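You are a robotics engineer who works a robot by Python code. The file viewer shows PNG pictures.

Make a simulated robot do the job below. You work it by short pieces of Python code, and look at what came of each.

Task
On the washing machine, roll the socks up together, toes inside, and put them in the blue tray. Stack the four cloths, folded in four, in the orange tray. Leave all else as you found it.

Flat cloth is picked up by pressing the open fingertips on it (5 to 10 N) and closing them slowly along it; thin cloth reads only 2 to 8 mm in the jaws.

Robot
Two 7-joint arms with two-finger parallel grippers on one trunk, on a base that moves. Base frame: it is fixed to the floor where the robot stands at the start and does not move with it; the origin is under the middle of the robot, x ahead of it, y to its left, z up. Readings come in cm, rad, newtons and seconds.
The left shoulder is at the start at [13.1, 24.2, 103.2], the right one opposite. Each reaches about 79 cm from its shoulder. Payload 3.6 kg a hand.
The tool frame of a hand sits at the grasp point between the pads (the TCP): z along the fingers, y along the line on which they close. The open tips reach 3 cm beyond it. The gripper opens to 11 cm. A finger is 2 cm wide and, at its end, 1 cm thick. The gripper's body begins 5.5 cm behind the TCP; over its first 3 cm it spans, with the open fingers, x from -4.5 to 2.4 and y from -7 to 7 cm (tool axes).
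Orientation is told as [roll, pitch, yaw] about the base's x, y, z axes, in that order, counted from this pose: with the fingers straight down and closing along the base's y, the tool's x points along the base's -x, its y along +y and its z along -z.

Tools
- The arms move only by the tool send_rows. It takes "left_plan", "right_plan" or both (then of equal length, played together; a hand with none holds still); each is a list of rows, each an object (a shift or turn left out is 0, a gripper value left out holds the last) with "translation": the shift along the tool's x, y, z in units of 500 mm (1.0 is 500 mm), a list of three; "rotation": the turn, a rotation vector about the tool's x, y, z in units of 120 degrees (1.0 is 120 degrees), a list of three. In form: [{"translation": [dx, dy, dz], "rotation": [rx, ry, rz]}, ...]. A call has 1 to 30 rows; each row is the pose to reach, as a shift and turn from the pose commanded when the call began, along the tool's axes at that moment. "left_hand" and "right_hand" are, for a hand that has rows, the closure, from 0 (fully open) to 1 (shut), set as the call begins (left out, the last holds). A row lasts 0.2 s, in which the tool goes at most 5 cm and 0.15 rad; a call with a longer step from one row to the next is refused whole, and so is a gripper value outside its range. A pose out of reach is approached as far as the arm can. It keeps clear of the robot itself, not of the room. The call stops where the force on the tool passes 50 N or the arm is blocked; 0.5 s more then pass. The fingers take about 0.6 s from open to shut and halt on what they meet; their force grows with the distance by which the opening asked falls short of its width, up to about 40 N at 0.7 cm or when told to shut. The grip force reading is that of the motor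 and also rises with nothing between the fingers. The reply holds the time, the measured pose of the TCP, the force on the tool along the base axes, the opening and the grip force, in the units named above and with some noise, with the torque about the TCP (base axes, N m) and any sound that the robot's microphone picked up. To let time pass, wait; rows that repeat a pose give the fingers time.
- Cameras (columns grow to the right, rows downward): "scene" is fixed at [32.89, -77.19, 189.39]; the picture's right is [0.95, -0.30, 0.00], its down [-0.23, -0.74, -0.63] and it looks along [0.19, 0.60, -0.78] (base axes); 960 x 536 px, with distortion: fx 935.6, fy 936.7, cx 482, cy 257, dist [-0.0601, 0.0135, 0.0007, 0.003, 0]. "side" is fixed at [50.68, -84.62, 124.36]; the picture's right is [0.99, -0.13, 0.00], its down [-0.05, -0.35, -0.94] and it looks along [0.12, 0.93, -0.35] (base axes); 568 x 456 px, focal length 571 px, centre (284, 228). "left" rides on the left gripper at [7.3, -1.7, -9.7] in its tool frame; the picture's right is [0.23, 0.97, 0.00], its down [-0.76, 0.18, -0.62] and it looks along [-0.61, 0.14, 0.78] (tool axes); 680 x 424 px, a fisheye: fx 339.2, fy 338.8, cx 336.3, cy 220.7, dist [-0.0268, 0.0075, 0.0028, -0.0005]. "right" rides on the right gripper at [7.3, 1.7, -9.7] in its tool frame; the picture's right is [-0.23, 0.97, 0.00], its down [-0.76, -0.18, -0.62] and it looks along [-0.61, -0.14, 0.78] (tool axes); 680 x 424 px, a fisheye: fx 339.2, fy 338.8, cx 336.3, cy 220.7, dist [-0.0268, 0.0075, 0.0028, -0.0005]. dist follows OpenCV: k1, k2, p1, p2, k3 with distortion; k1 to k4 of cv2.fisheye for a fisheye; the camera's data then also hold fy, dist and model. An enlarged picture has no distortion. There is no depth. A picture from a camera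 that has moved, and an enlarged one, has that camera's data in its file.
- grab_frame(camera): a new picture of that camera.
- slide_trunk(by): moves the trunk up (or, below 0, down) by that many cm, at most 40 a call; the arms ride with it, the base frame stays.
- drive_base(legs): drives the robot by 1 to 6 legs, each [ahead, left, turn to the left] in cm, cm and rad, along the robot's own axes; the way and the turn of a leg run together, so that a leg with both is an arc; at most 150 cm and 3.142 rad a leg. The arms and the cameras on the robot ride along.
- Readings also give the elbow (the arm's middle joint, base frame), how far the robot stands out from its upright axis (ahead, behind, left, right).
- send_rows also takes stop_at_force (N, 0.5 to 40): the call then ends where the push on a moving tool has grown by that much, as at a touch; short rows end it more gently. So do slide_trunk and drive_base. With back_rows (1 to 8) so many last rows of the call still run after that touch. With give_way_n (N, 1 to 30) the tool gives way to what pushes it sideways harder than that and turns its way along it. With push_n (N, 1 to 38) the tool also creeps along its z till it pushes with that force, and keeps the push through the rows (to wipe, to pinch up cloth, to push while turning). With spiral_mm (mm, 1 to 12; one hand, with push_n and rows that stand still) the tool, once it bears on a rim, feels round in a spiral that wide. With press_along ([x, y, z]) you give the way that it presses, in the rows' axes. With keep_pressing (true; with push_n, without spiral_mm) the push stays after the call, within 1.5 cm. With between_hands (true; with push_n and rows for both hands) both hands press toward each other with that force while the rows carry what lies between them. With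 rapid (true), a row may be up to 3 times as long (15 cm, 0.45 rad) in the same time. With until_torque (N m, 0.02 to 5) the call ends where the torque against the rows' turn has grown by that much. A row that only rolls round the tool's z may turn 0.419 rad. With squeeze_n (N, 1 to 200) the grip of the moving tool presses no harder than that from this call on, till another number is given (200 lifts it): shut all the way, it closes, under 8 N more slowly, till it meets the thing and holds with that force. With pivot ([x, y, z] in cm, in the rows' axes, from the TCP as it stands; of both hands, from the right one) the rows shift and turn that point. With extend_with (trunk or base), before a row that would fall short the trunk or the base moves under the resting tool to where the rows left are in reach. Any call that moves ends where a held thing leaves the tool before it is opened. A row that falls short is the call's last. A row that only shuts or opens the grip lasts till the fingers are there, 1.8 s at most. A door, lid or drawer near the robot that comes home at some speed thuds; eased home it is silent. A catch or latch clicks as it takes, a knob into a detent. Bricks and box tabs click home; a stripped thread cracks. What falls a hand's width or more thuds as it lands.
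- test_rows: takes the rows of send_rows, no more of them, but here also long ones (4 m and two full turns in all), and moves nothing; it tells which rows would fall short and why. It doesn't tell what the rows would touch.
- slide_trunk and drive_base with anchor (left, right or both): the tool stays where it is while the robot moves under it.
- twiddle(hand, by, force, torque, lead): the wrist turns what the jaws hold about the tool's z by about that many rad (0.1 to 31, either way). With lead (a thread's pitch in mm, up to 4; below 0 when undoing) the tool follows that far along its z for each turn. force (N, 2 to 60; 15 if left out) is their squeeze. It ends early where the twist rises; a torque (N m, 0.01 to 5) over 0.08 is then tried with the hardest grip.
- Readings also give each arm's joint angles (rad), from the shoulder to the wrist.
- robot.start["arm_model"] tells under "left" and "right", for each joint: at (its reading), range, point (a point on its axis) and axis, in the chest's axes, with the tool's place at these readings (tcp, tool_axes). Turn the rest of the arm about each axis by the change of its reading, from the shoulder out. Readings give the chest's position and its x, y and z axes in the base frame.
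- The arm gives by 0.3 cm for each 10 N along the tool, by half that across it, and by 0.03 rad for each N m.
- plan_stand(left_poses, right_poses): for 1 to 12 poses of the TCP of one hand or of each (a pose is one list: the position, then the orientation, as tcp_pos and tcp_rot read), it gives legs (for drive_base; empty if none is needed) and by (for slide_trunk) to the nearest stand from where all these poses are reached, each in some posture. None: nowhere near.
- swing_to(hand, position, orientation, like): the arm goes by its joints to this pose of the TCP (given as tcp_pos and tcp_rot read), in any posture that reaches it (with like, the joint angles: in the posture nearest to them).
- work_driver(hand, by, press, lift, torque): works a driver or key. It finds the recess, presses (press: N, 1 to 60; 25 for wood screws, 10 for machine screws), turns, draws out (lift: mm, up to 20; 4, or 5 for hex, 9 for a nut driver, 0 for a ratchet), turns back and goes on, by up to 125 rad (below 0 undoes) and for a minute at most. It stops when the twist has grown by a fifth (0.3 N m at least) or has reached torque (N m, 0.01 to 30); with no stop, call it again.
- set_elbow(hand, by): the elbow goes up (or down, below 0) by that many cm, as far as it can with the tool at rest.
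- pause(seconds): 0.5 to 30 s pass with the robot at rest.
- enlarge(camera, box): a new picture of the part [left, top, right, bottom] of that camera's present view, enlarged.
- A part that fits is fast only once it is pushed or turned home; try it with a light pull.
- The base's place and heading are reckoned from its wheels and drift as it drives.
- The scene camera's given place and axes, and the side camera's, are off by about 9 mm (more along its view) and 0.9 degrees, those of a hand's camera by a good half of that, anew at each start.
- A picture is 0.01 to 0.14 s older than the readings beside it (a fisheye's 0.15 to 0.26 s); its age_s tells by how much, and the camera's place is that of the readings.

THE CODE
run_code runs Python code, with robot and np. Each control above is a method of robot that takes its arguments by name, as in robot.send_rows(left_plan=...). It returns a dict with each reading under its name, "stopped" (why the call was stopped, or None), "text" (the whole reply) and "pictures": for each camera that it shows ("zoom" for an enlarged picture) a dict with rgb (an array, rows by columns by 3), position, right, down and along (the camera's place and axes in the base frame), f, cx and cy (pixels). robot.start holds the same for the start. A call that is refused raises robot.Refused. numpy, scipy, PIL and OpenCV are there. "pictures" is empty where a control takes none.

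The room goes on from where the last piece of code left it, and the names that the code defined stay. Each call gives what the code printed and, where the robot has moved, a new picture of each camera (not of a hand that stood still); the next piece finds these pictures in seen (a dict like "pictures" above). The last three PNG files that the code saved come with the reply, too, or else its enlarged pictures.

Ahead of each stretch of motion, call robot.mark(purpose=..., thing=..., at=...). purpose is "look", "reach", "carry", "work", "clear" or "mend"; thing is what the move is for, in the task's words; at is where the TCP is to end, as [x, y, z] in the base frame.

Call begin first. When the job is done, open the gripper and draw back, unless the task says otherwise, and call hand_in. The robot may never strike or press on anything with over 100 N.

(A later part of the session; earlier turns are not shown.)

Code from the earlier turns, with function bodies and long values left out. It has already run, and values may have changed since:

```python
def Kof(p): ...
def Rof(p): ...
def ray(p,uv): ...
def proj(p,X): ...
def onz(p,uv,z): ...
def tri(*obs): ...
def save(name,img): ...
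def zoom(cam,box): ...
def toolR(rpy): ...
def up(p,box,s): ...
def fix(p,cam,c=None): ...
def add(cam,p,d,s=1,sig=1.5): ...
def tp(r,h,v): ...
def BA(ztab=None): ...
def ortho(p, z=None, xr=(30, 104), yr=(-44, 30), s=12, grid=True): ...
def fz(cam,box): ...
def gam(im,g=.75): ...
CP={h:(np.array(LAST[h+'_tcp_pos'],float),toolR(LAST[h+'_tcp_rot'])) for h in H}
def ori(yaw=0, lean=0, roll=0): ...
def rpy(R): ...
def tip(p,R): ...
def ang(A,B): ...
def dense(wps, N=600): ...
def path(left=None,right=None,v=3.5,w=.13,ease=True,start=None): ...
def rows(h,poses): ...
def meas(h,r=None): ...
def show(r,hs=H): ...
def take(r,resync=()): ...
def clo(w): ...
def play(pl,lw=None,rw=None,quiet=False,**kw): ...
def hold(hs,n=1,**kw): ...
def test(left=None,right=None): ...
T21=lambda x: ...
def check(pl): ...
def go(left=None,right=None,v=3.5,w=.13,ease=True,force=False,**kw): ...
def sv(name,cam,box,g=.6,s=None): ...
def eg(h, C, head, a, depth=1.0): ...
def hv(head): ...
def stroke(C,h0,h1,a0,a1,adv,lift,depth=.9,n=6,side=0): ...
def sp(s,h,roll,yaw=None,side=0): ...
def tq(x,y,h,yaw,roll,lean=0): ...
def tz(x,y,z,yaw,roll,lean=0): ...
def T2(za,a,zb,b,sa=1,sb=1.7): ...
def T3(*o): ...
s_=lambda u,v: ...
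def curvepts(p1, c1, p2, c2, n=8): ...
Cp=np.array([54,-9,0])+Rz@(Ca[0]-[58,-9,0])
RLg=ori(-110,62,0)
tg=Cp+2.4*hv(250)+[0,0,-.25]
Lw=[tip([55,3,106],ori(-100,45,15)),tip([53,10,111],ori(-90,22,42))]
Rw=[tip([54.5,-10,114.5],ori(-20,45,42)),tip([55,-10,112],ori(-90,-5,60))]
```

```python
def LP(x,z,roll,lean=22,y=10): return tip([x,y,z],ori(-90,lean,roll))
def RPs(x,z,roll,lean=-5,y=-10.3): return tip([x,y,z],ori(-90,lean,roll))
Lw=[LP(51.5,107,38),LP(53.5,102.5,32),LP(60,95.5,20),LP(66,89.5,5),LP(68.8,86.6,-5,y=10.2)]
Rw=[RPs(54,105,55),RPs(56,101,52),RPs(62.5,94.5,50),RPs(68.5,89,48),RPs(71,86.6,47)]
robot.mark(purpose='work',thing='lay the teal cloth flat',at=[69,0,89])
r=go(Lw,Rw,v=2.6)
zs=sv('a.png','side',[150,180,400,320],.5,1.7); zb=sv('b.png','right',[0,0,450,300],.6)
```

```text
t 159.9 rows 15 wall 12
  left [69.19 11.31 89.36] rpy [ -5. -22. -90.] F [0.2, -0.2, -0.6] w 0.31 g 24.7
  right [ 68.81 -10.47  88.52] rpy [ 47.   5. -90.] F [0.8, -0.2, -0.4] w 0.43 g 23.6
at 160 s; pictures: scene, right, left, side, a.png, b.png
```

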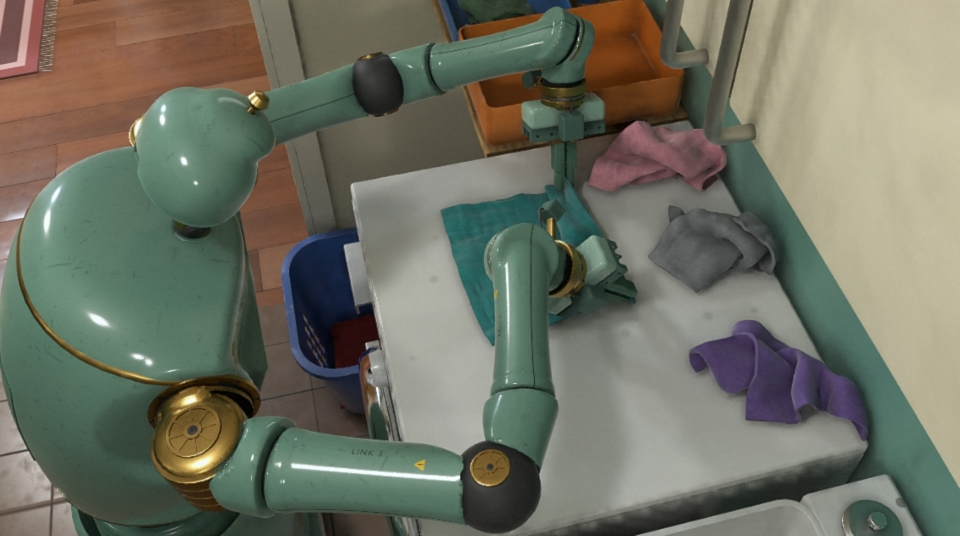

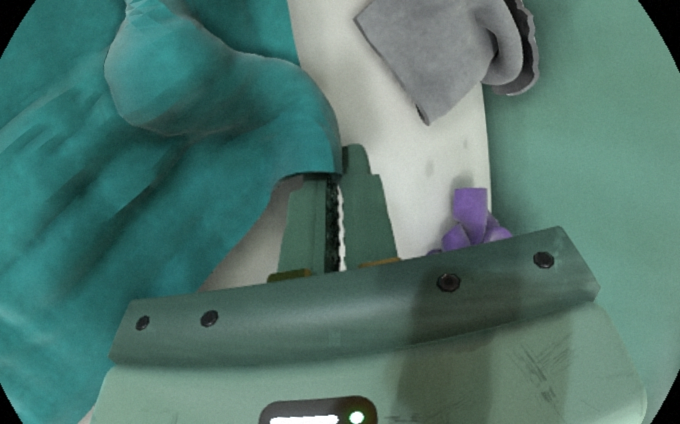

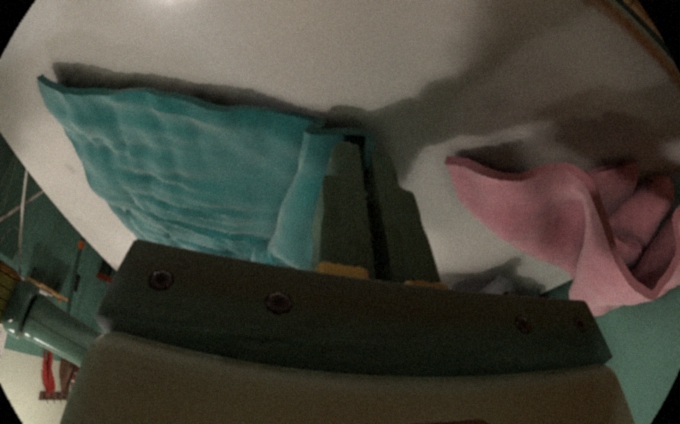

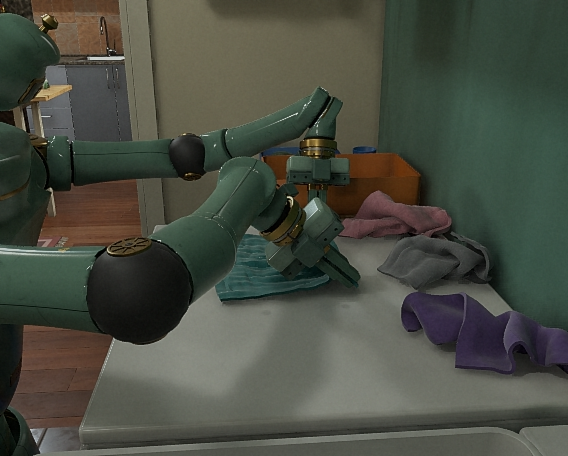

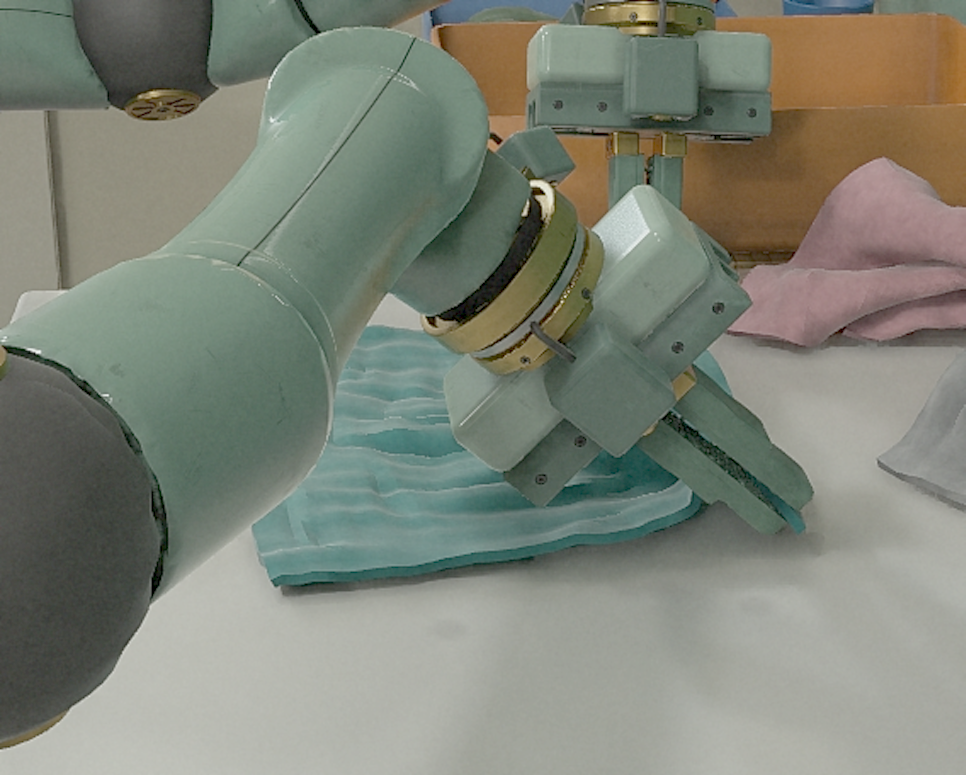

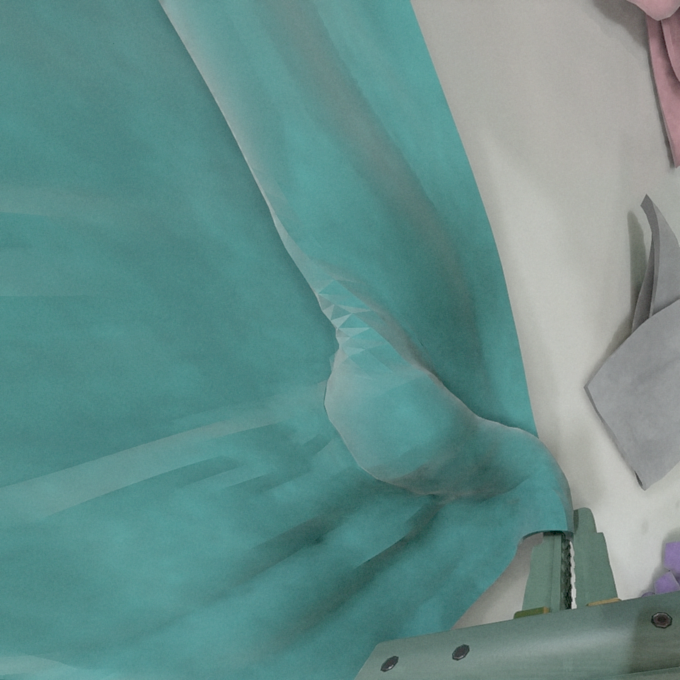

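```python
robot.mark(purpose='reach',thing='right corner of the teal cloth',at=[69,-11,94])
r=go(right=[RPs(71.3,87.0,47,y=-10.6)],rw=2.2,v=.15,ease=False,squeeze_n=200)
r=go(right=[RPs(71.5,87.0,46,y=-14.5),RPs(70.5,91,25,y=-15),RPs(69,92,8,y=-13)],v=3)
zs=sv('a.png','side',[190,200,400,320],.5,1.7); zb=sv('b.png','right',[0,0,500,300],.6)
save('c.png',gam(ortho(zb,z=85.4,xr=(45,78),yr=(-18,18),s=24),.6))
```

```text
t 161.2 rows 4 wall 3
  right [ 69.15 -10.79  89.03] rpy [ 47.   5. -90.] F [1.0, -0.7, -0.4] w 2.23 g 0.1
t 163.1 rows 8 wall 5
  right [ 68.6  -13.19  94.93] rpy [  8.   5. -90.] F [0.0, -0.2, 0.0] w 2.23 g 0.0
at 163 s; pictures: scene, right, side, a.png, b.png, c.png
```

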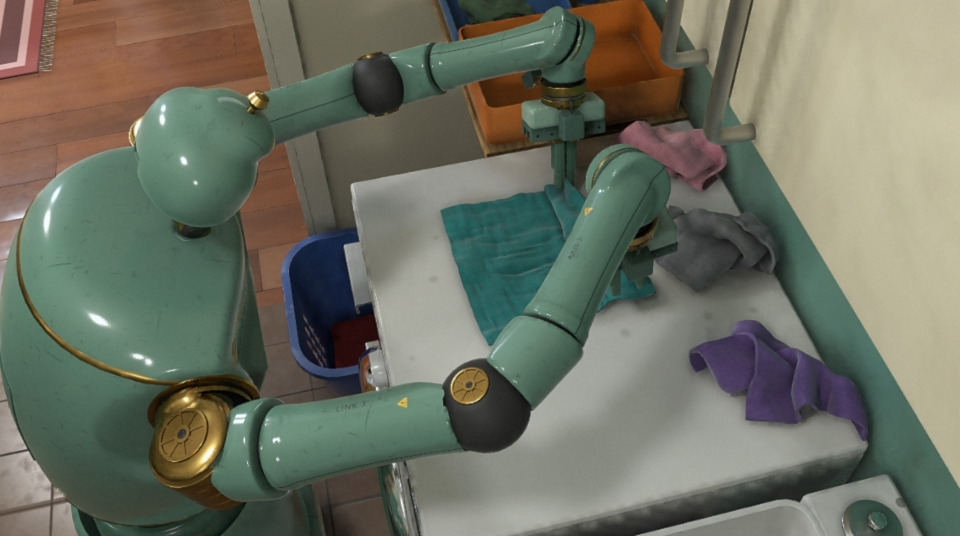

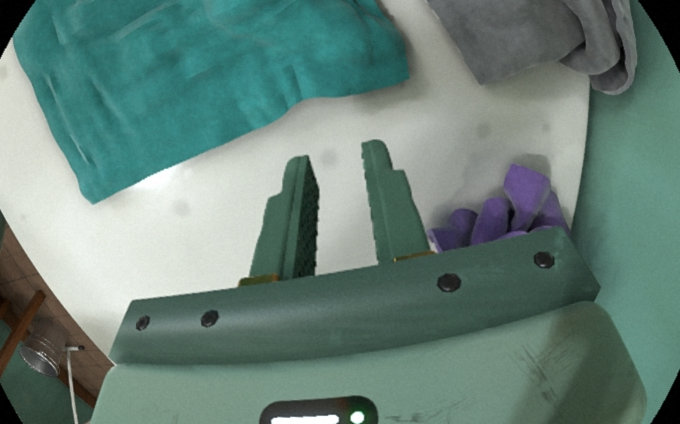

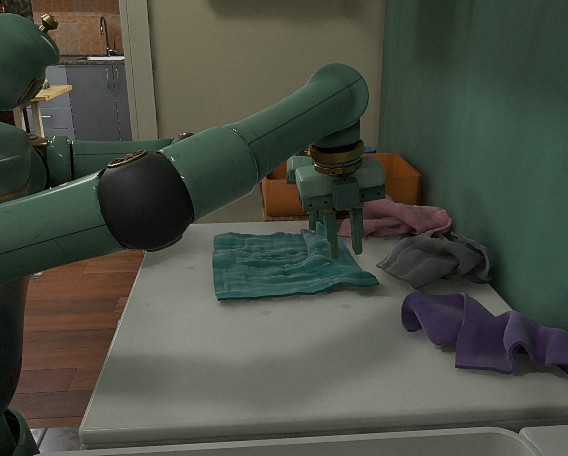

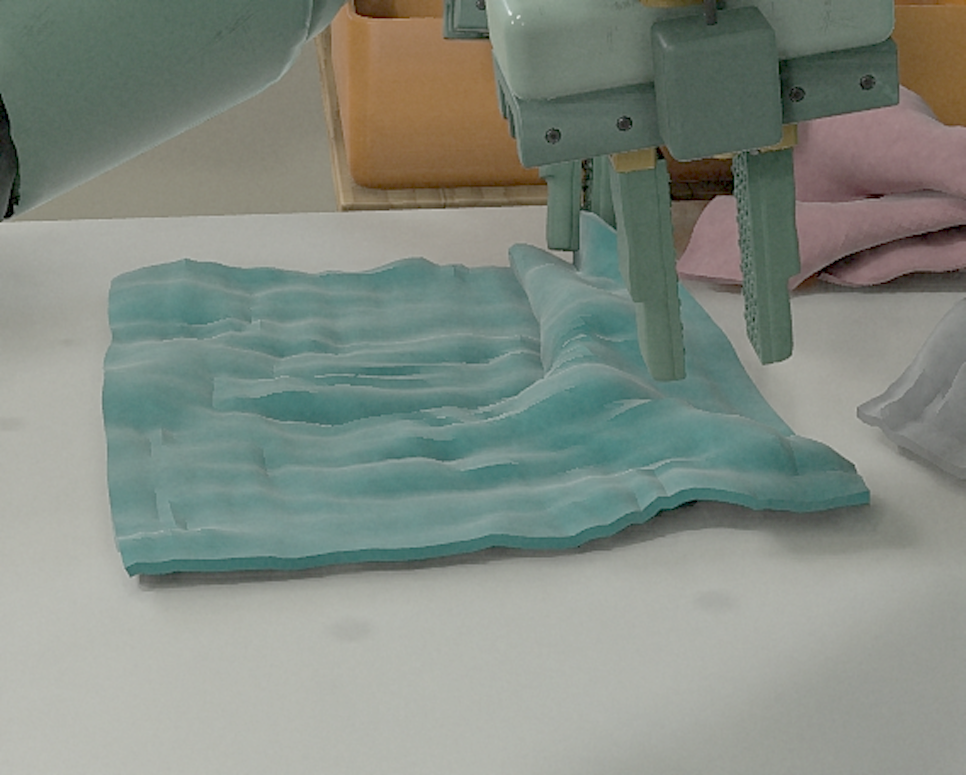

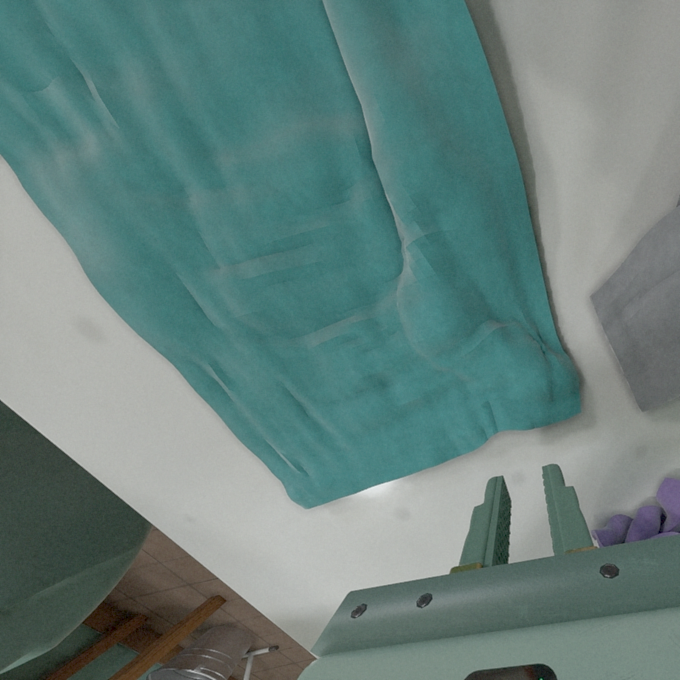

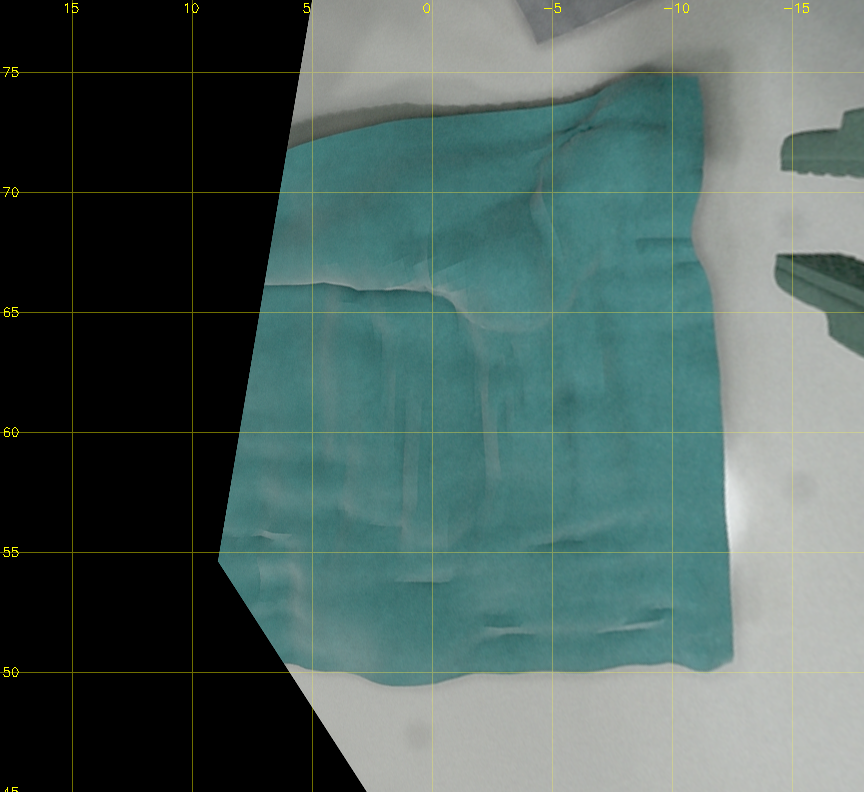

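```python
print(T3((zs,(868/1.7,497/1.7)),(zb,(582,412))),T3((zs,(130/1.7,570/1.7)),(zb,(308,508))))
pc=fz('scene',[420,170,680,360]); print(onz(fix(robot.grab_frame(camera='scene')['pictures']['scene'],'scene'),[(441,210),(491,345)],85.4))
for ln,rl in[(-8,-3),(-14,-3),(-14,0),(-20,-2),(-10,2)]:
    print(ln,rl,check(path(right=[RPs(72.9,88,rl,ln,-9.7),RPs(72.9,85.2,rl,ln,-9.7)])))
```

```text
(array([ 74.54, -10.95,  85.86]), array([0.25, 0.25])) (array([ 50.6 , -12.44,  85.53]), array([0.19, 0.19]))
[[ 50.41  12.34  85.4 ]
 [ 50.69 -12.24  85.4 ]]
-8 -3 right hand would fall short: row 3 (row 3: the arm is stretched; short by 0.6 cm and 0.017 rad; another posture of the arm reaches the last pose; with extend_with the robot looks for a place from which the rows are in reach)
-14 -3 None
-14 0 None
-20 -2 None
-10 2 None
at 163 s; pictures: scene, side, 305_zoom.png
```

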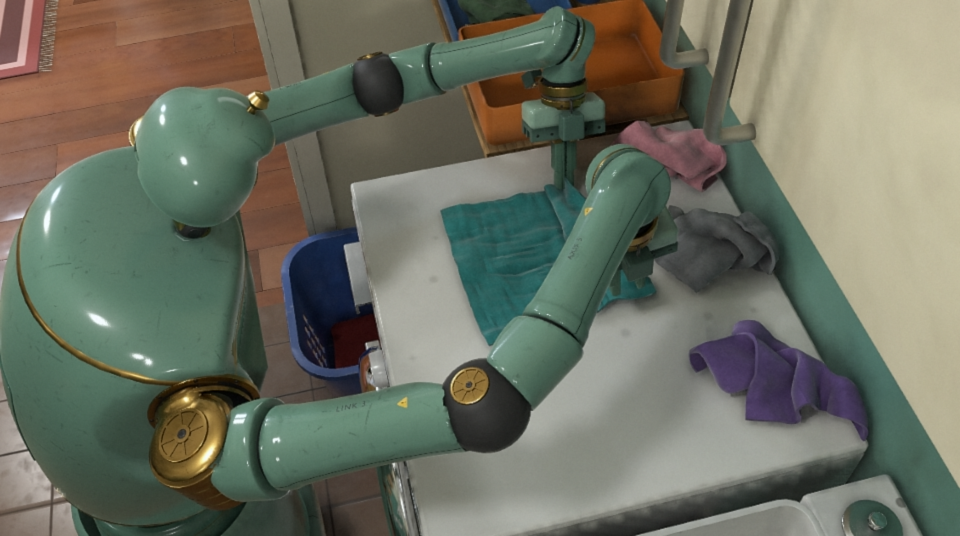

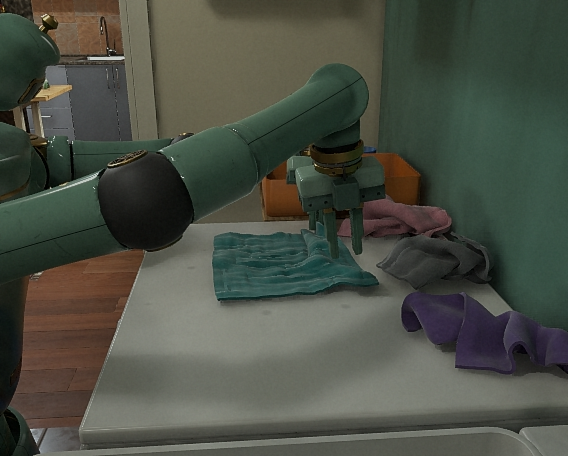

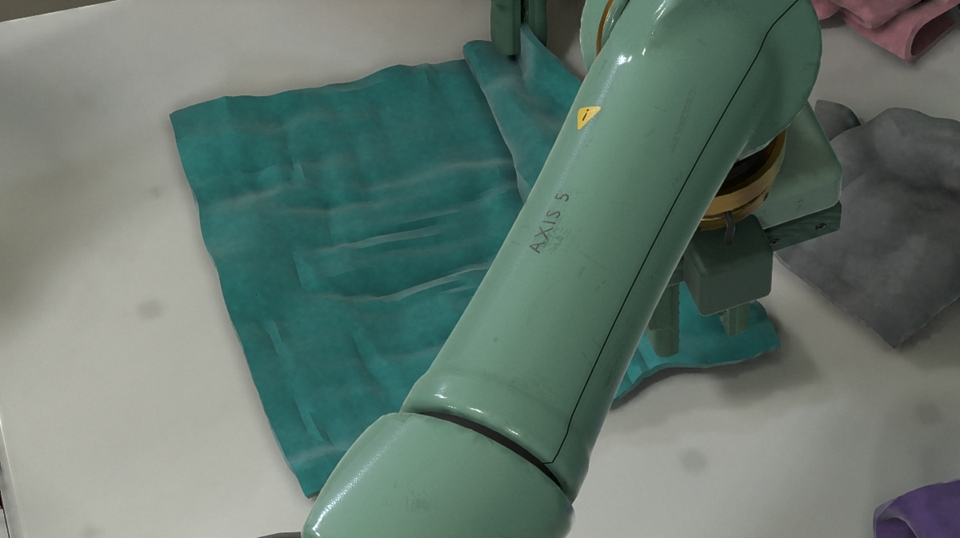

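```python
r=go(right=[RPs(72.6,88.5,0,-13,-10),RPs(73.0,85.6,-2,-13,-9.6)],rw=4,v=3)
r=hold(['right'],3,push_n=6)
p,R=meas('right'); print('tips',p+3*R[:,2])
r=hold(['right'],2,rw=0,push_n=6,squeeze_n=25)
zs=sv('a.png','side',[310,230,410,310],.5,1.5); zb=sv('b.png','right',[200,40,480,250],.6)
```

```text
t 164.9 rows 5 wall 5
  right [ 73.13 -10.29  88.43] rpy [ -2.  13. -90.] F [0.2, 0.1, 0.8] w 4.03 g 0.1
t 165.8 rows 3 wall 2
  right [ 73.06 -10.23  88.19] rpy [ -2.  13. -90.] F [0.9, 0.1, 4.8] w 4.03 g 0.0
tips [72.95 -9.57 85.27]
t 167.8 rows 2 wall 6
  right [ 73.02 -10.17  88.25] rpy [ -2.  13. -90.] F [-0.4, -0.2, 6.8] w 0.47 g 25.6
at 168 s; pictures: scene, right, side, a.png, b.png
```

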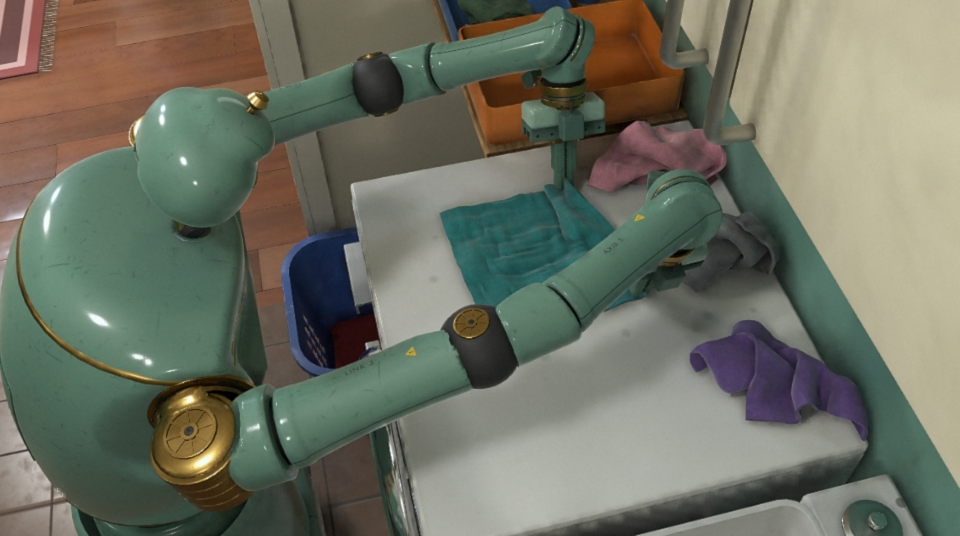

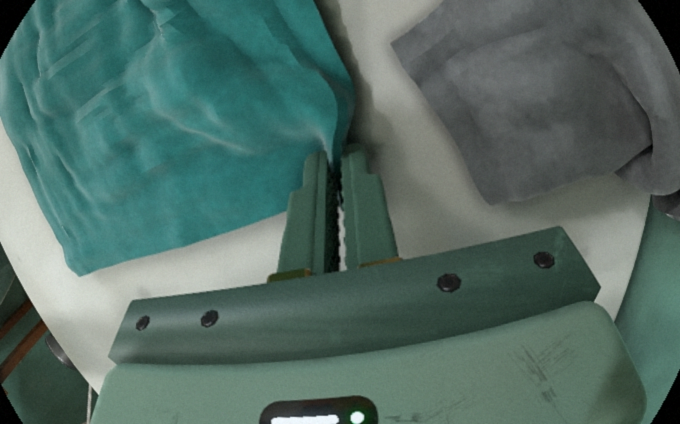

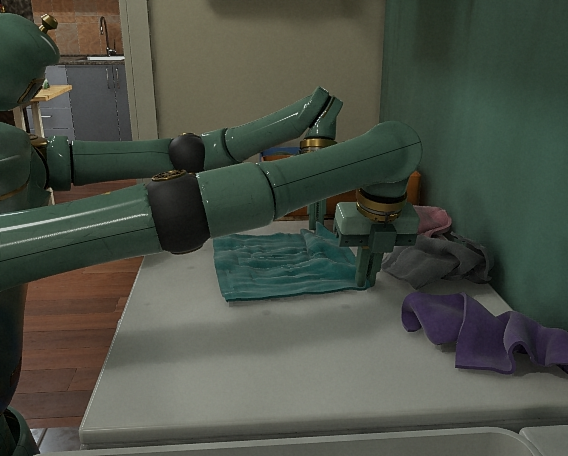

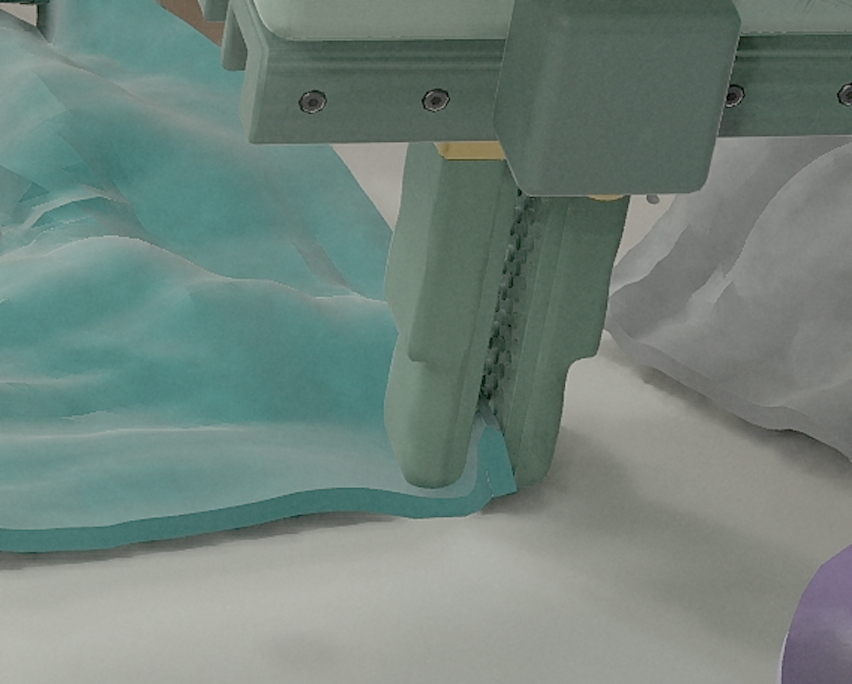

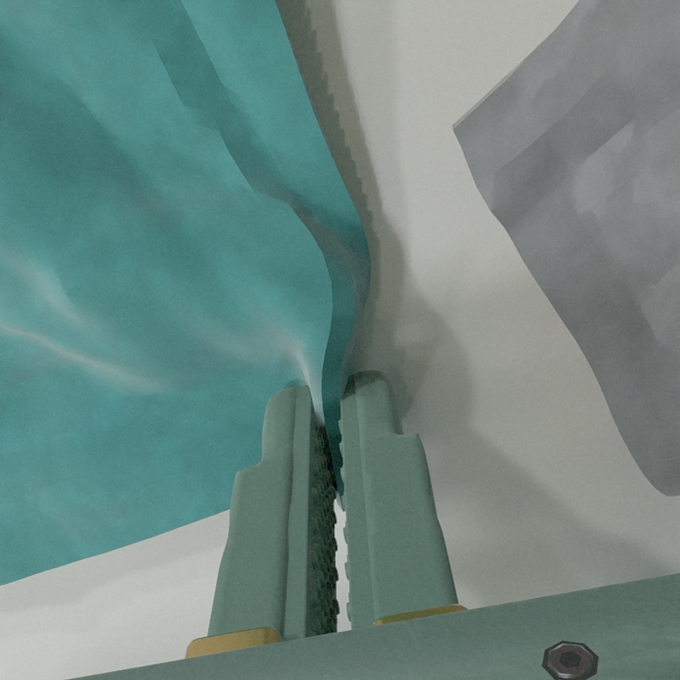

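```python
Lw=[LP(69.5,90,5,20,10.5),LP(63.5,94.3,22,19,10.8),LP(57,91.5,38,18,10.9),LP(52.8,87.2,46,18,10.9)]
Rw=[RPs(70.3,90,8,-13,-10.2),RPs(64.5,94.3,24,-13,-10.7),RPs(58.3,91.5,38,-13,-10.9),RPs(54.2,87.2,46,-13,-10.9)]
robot.mark(purpose='work',thing='fold the teal cloth in half',at=[51.5,0,89])
r=go(Lw,Rw,v=2.4)
zs=sv('a.png','side',[170,200,370,320],.5,1.7); zb=sv('b.png','right',[0,0,500,300],.6); zl=sv('c.png','left',[100,0,600,300],.55)
```

```text
Traceback (most recent call last):
  File "code74", line 5, in <module>
    r=go(Lw,Rw,v=2.4)
  File "code15", line 8, in go
    if t and not force: raise RuntimeError(t)
                        ^^^^^^^^^^^^^^^^^^^^^
RuntimeError: left hand would fall short: row 14 (row 14: joint 4 at its end (1 is at the shoulder); short by 0.8 cm and 0.017 rad; the last pose is in reach with the trunk moved by 5.0 cm; with extend_with the robot looks for a place from which the rows are in reach)
at 168 s; pictures: scene, side
```

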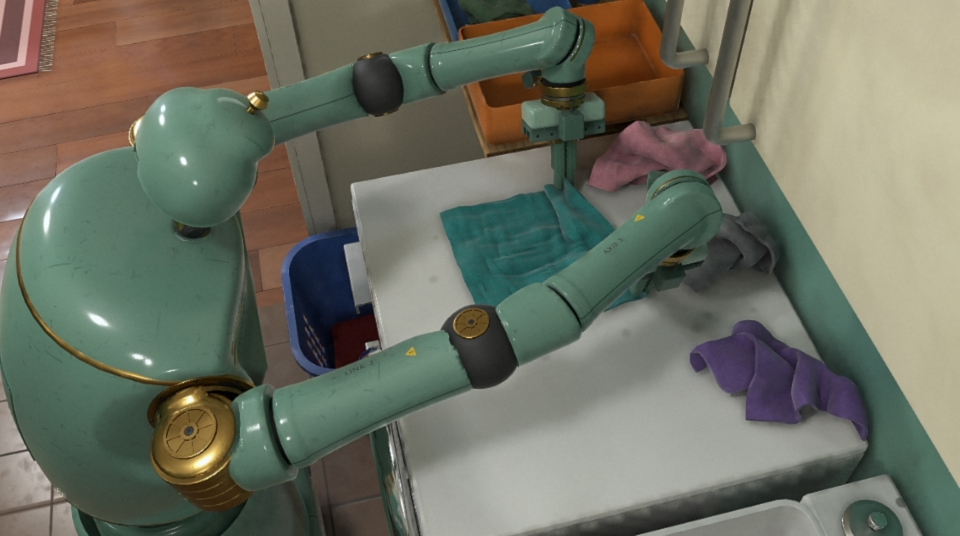

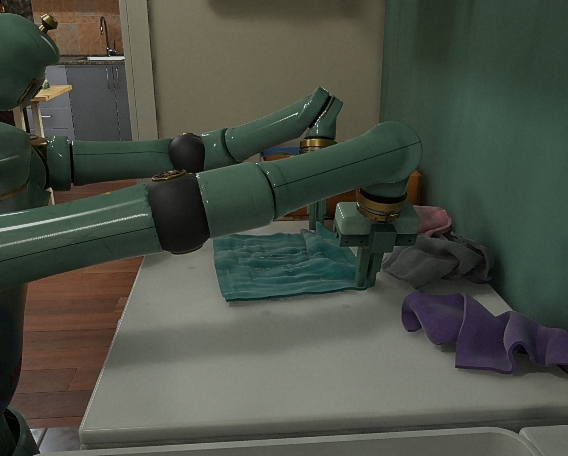

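```python
Lw=[LP(69.5,90,5,20,10.5),LP(63.5,94.3,18,16,10.8),LP(57,91.5,30,12,10.9),LP(52.8,87.2,38,10,10.9)]
Rw=[RPs(70.3,90,8,-13,-10.2),RPs(64.5,94.3,22,-13,-10.7),RPs(58.3,91.5,34,-12,-10.9),RPs(54.2,87.2,42,-10,-10.9)]
r=go(Lw,Rw,v=2.4)
zs=sv('a.png','side',[170,200,370,320],.5,1.7); zb=sv('b.png','right',[0,0,500,300],.6); zl=sv('c.png','left',[100,0,600,300],.55)
```

```text
t 171.0 rows 14 wall 11
  left [51.03 11.33 89.54] rpy [ 38. -10. -90.] F [-0.2, -1.5, -0.4] w 0.31 g 24.2
  right [ 52.19 -11.32  89.43] rpy [ 42.  10. -90.] F [0.8, 1.4, -0.1] w 0.43 g 24.8
at 171 s; pictures: scene, right, left, side, a.png, b.png, c.png
```

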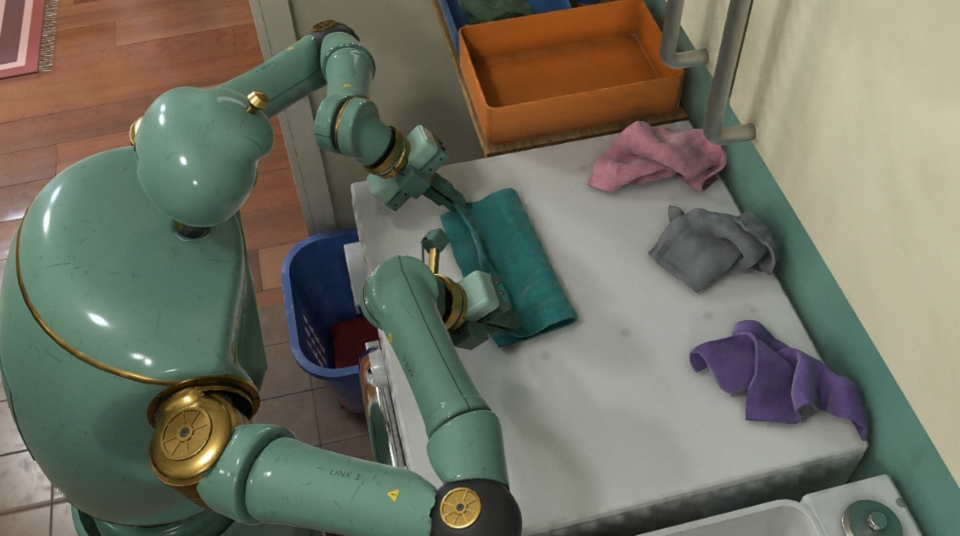

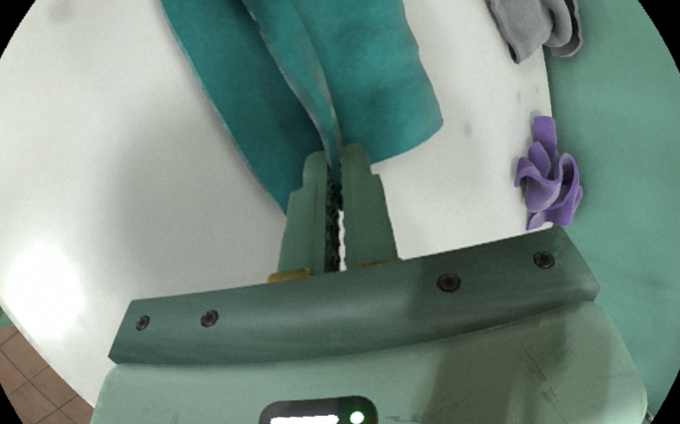

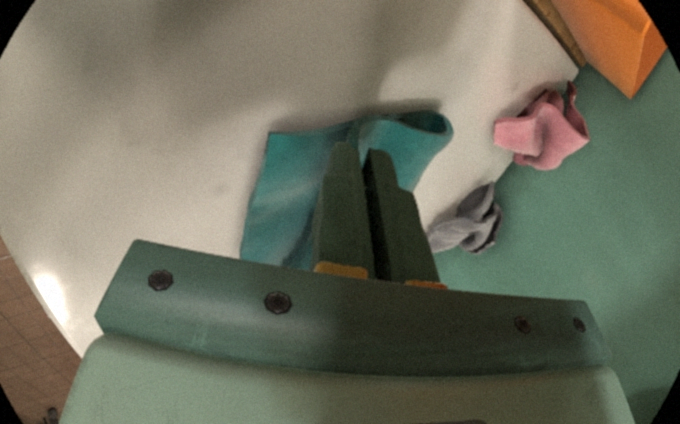

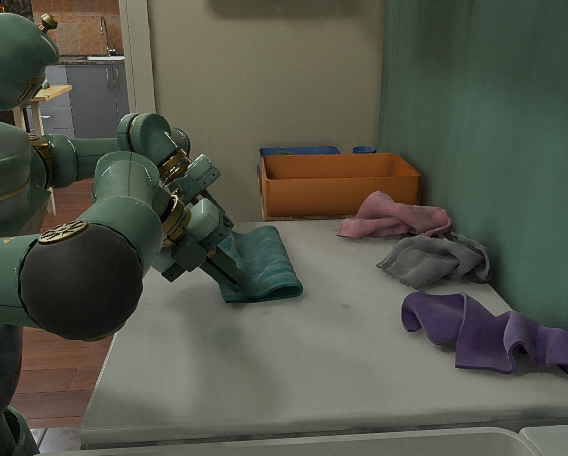

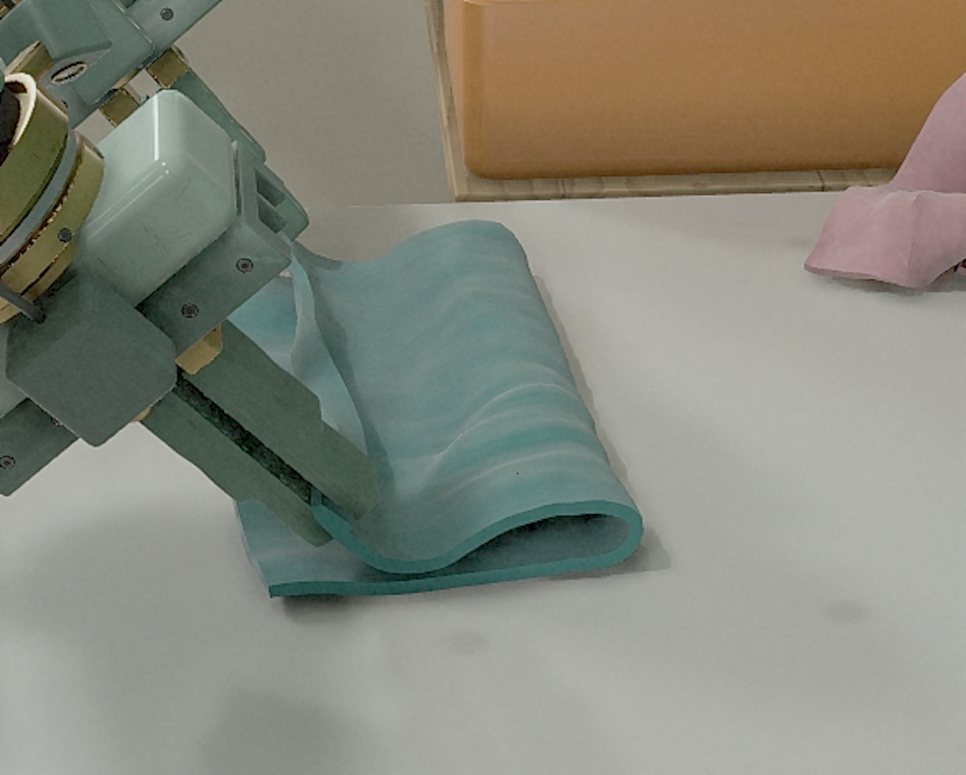

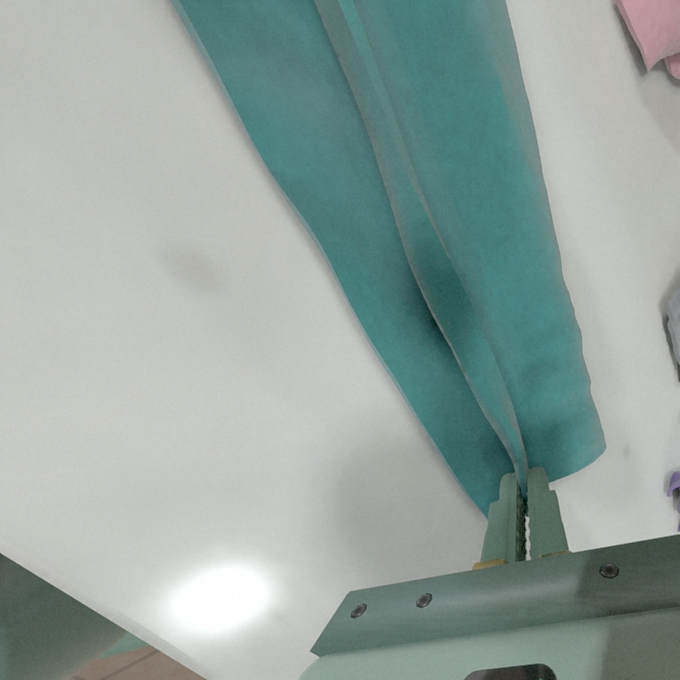

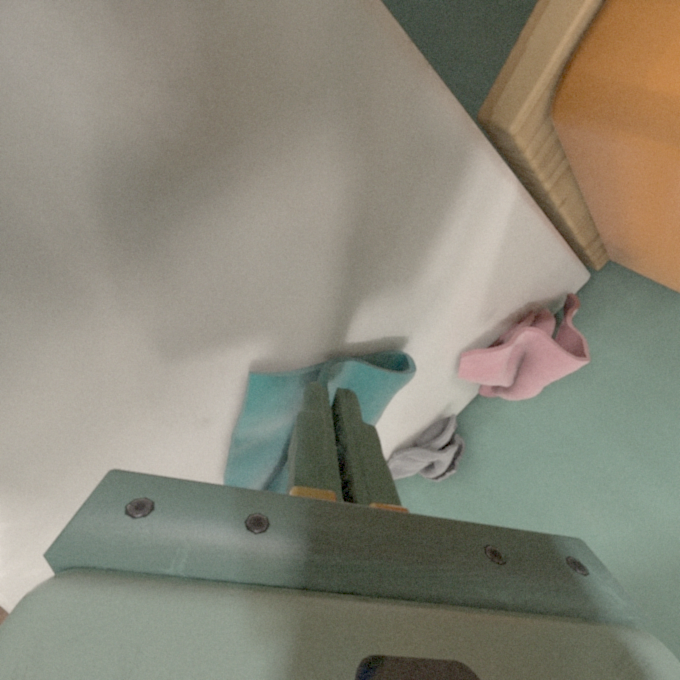

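```python
robot.mark(purpose='clear',thing='teal cloth',at=[50,0,97])
r=go([LP(52.4,87.2,38,10,10.9)],[RPs(53.7,87.2,42,-10,-10.9)],lw=1.8,rw=1.8,v=.15,ease=False,squeeze_n=200)
r=go([LP(50.2,88.2,30,10,11.3),LP(49.5,92,18,8,11),tip([53,4,94],ori(-40,5,0)),tip([56,0,92.5],ori(0,0,0))],
     [RPs(51,88.4,36,-10,-11.3),RPs(49,93,22,-10,-15),tip([46,-26,96],ori(-70,0,10)),tip([44,-34,97],ori(-50,0,10))],v=4,w=.148,lw=4.5)
zs=sv('a.png','side',[170,200,370,320],.5,1.7); zl=sv('b.png','left',[60,0,640,300],.55)
zc=fz('scene',[400,160,640,370]); save('c.png',gam(ortho(zc,z=85.7,xr=(44,68),yr=(-17,17),s=28),.55))
```

```text
t 172.1 rows 4 wall 3
  left [50.65 11.34 89.54] rpy [ 38. -10. -90.] F [0.0, 0.1, -0.7] w 1.8 g 0.1
  right [ 51.73 -11.32  89.46] rpy [ 42.  10. -90.] F [1.0, -0.4, -0.2] w 1.83 g 0.0
t 175.6 rows 15 wall 9
  left [56.11  0.05 95.53] rpy [-0.  0. -0.] F [-0.2, -0.1, 0.0] w 4.5 g 0.0
  right [ 43.71 -34.38 100.11] rpy [ 10.   0. -50.] F [0.3, 0.1, -0.2] w 1.83 g 0.3
at 176 s; pictures: scene, right, left, side, a.png, b.png, c.png
```

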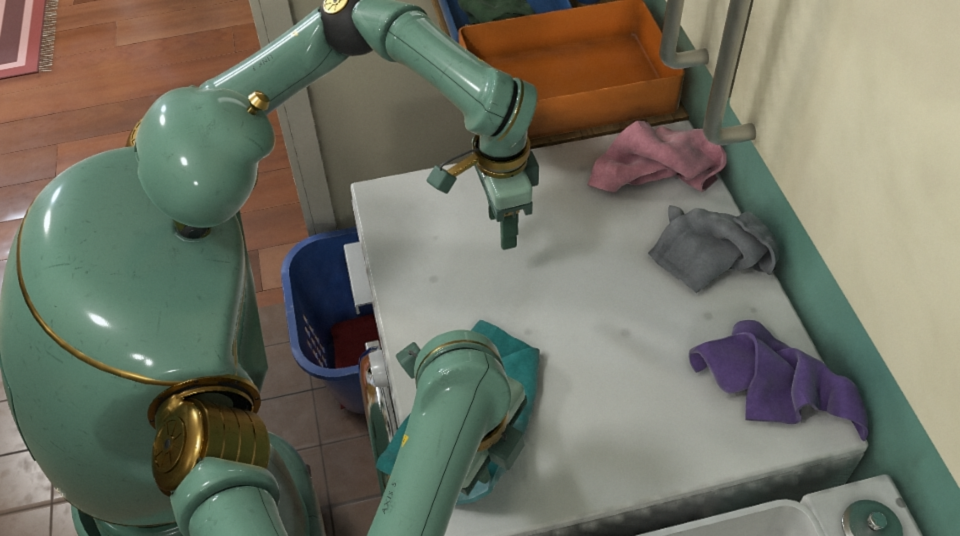

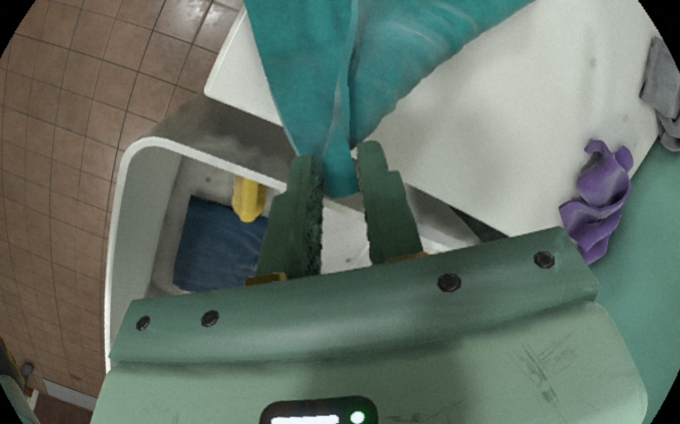

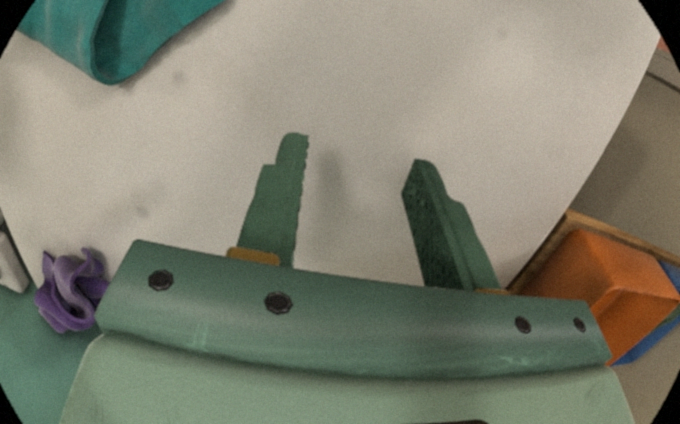

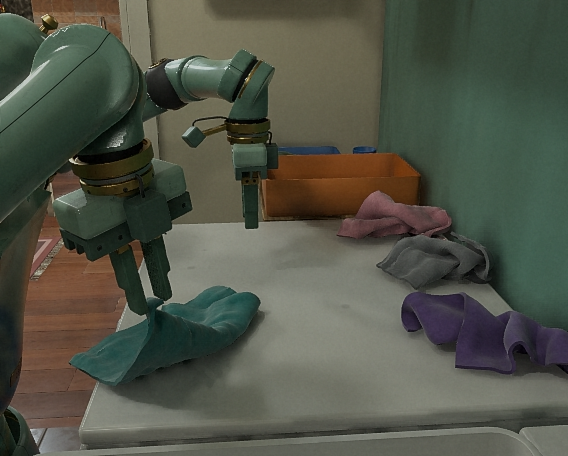

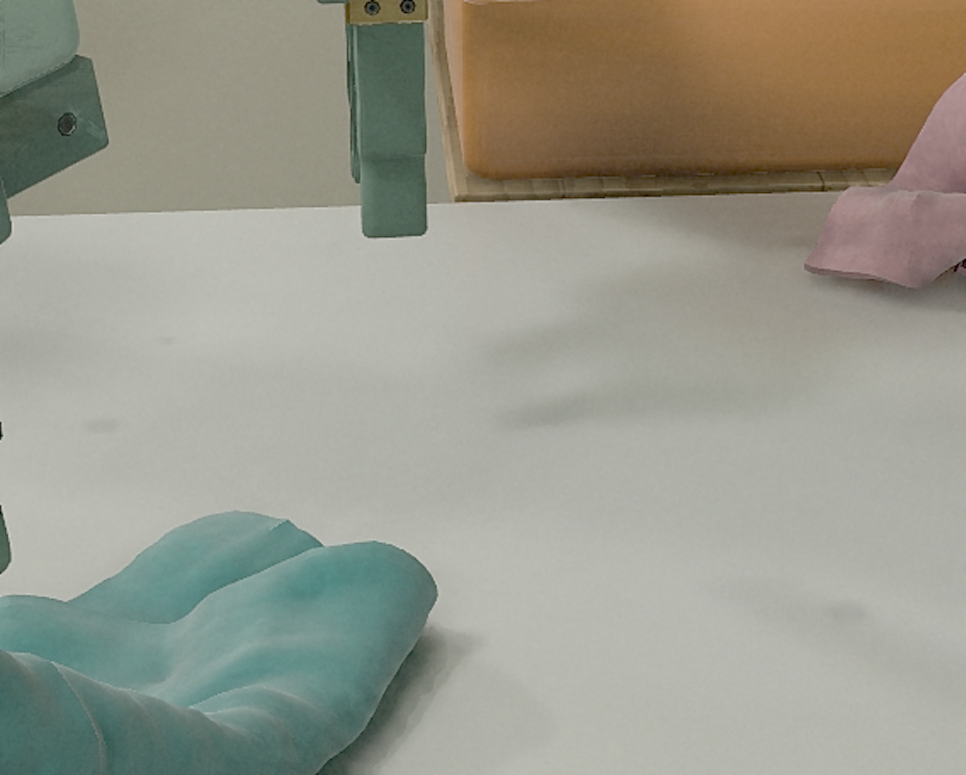

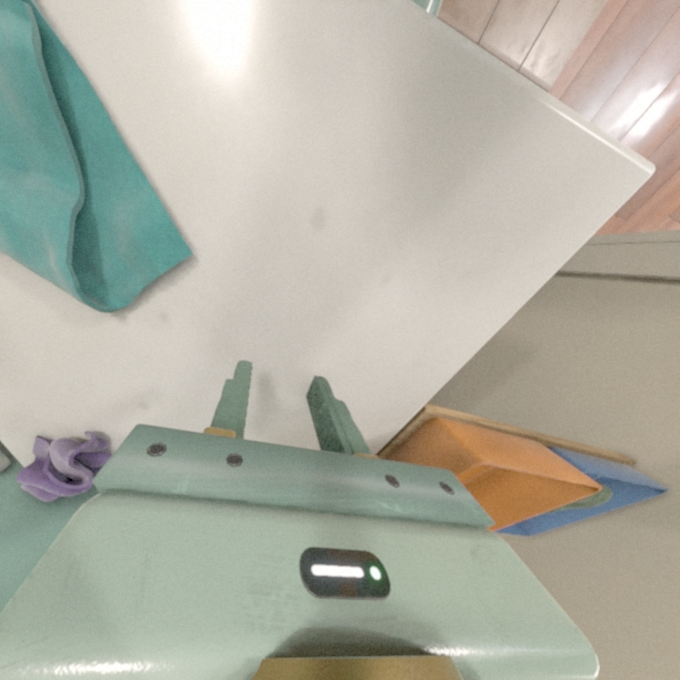

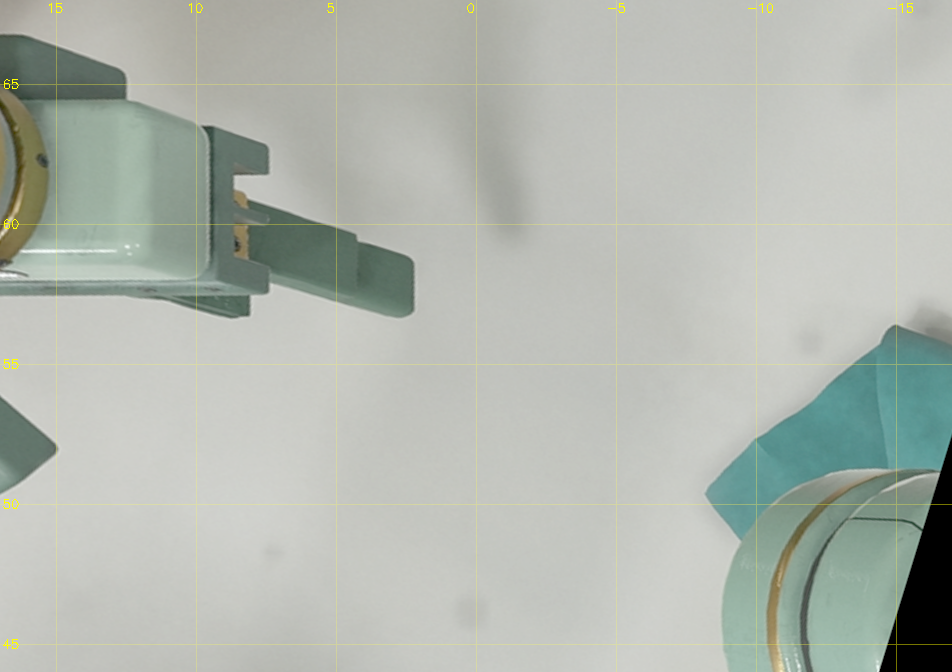

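```python
zs=sv('a.png','side',[50,260,280,410],.5,1.7); zb=sv('b.png','right',[200,0,480,260],.6); zl=sv('c.png','left',[0,0,260,200],.6)
```

```text
at 176 s; pictures: a.png, b.png, c.png
```

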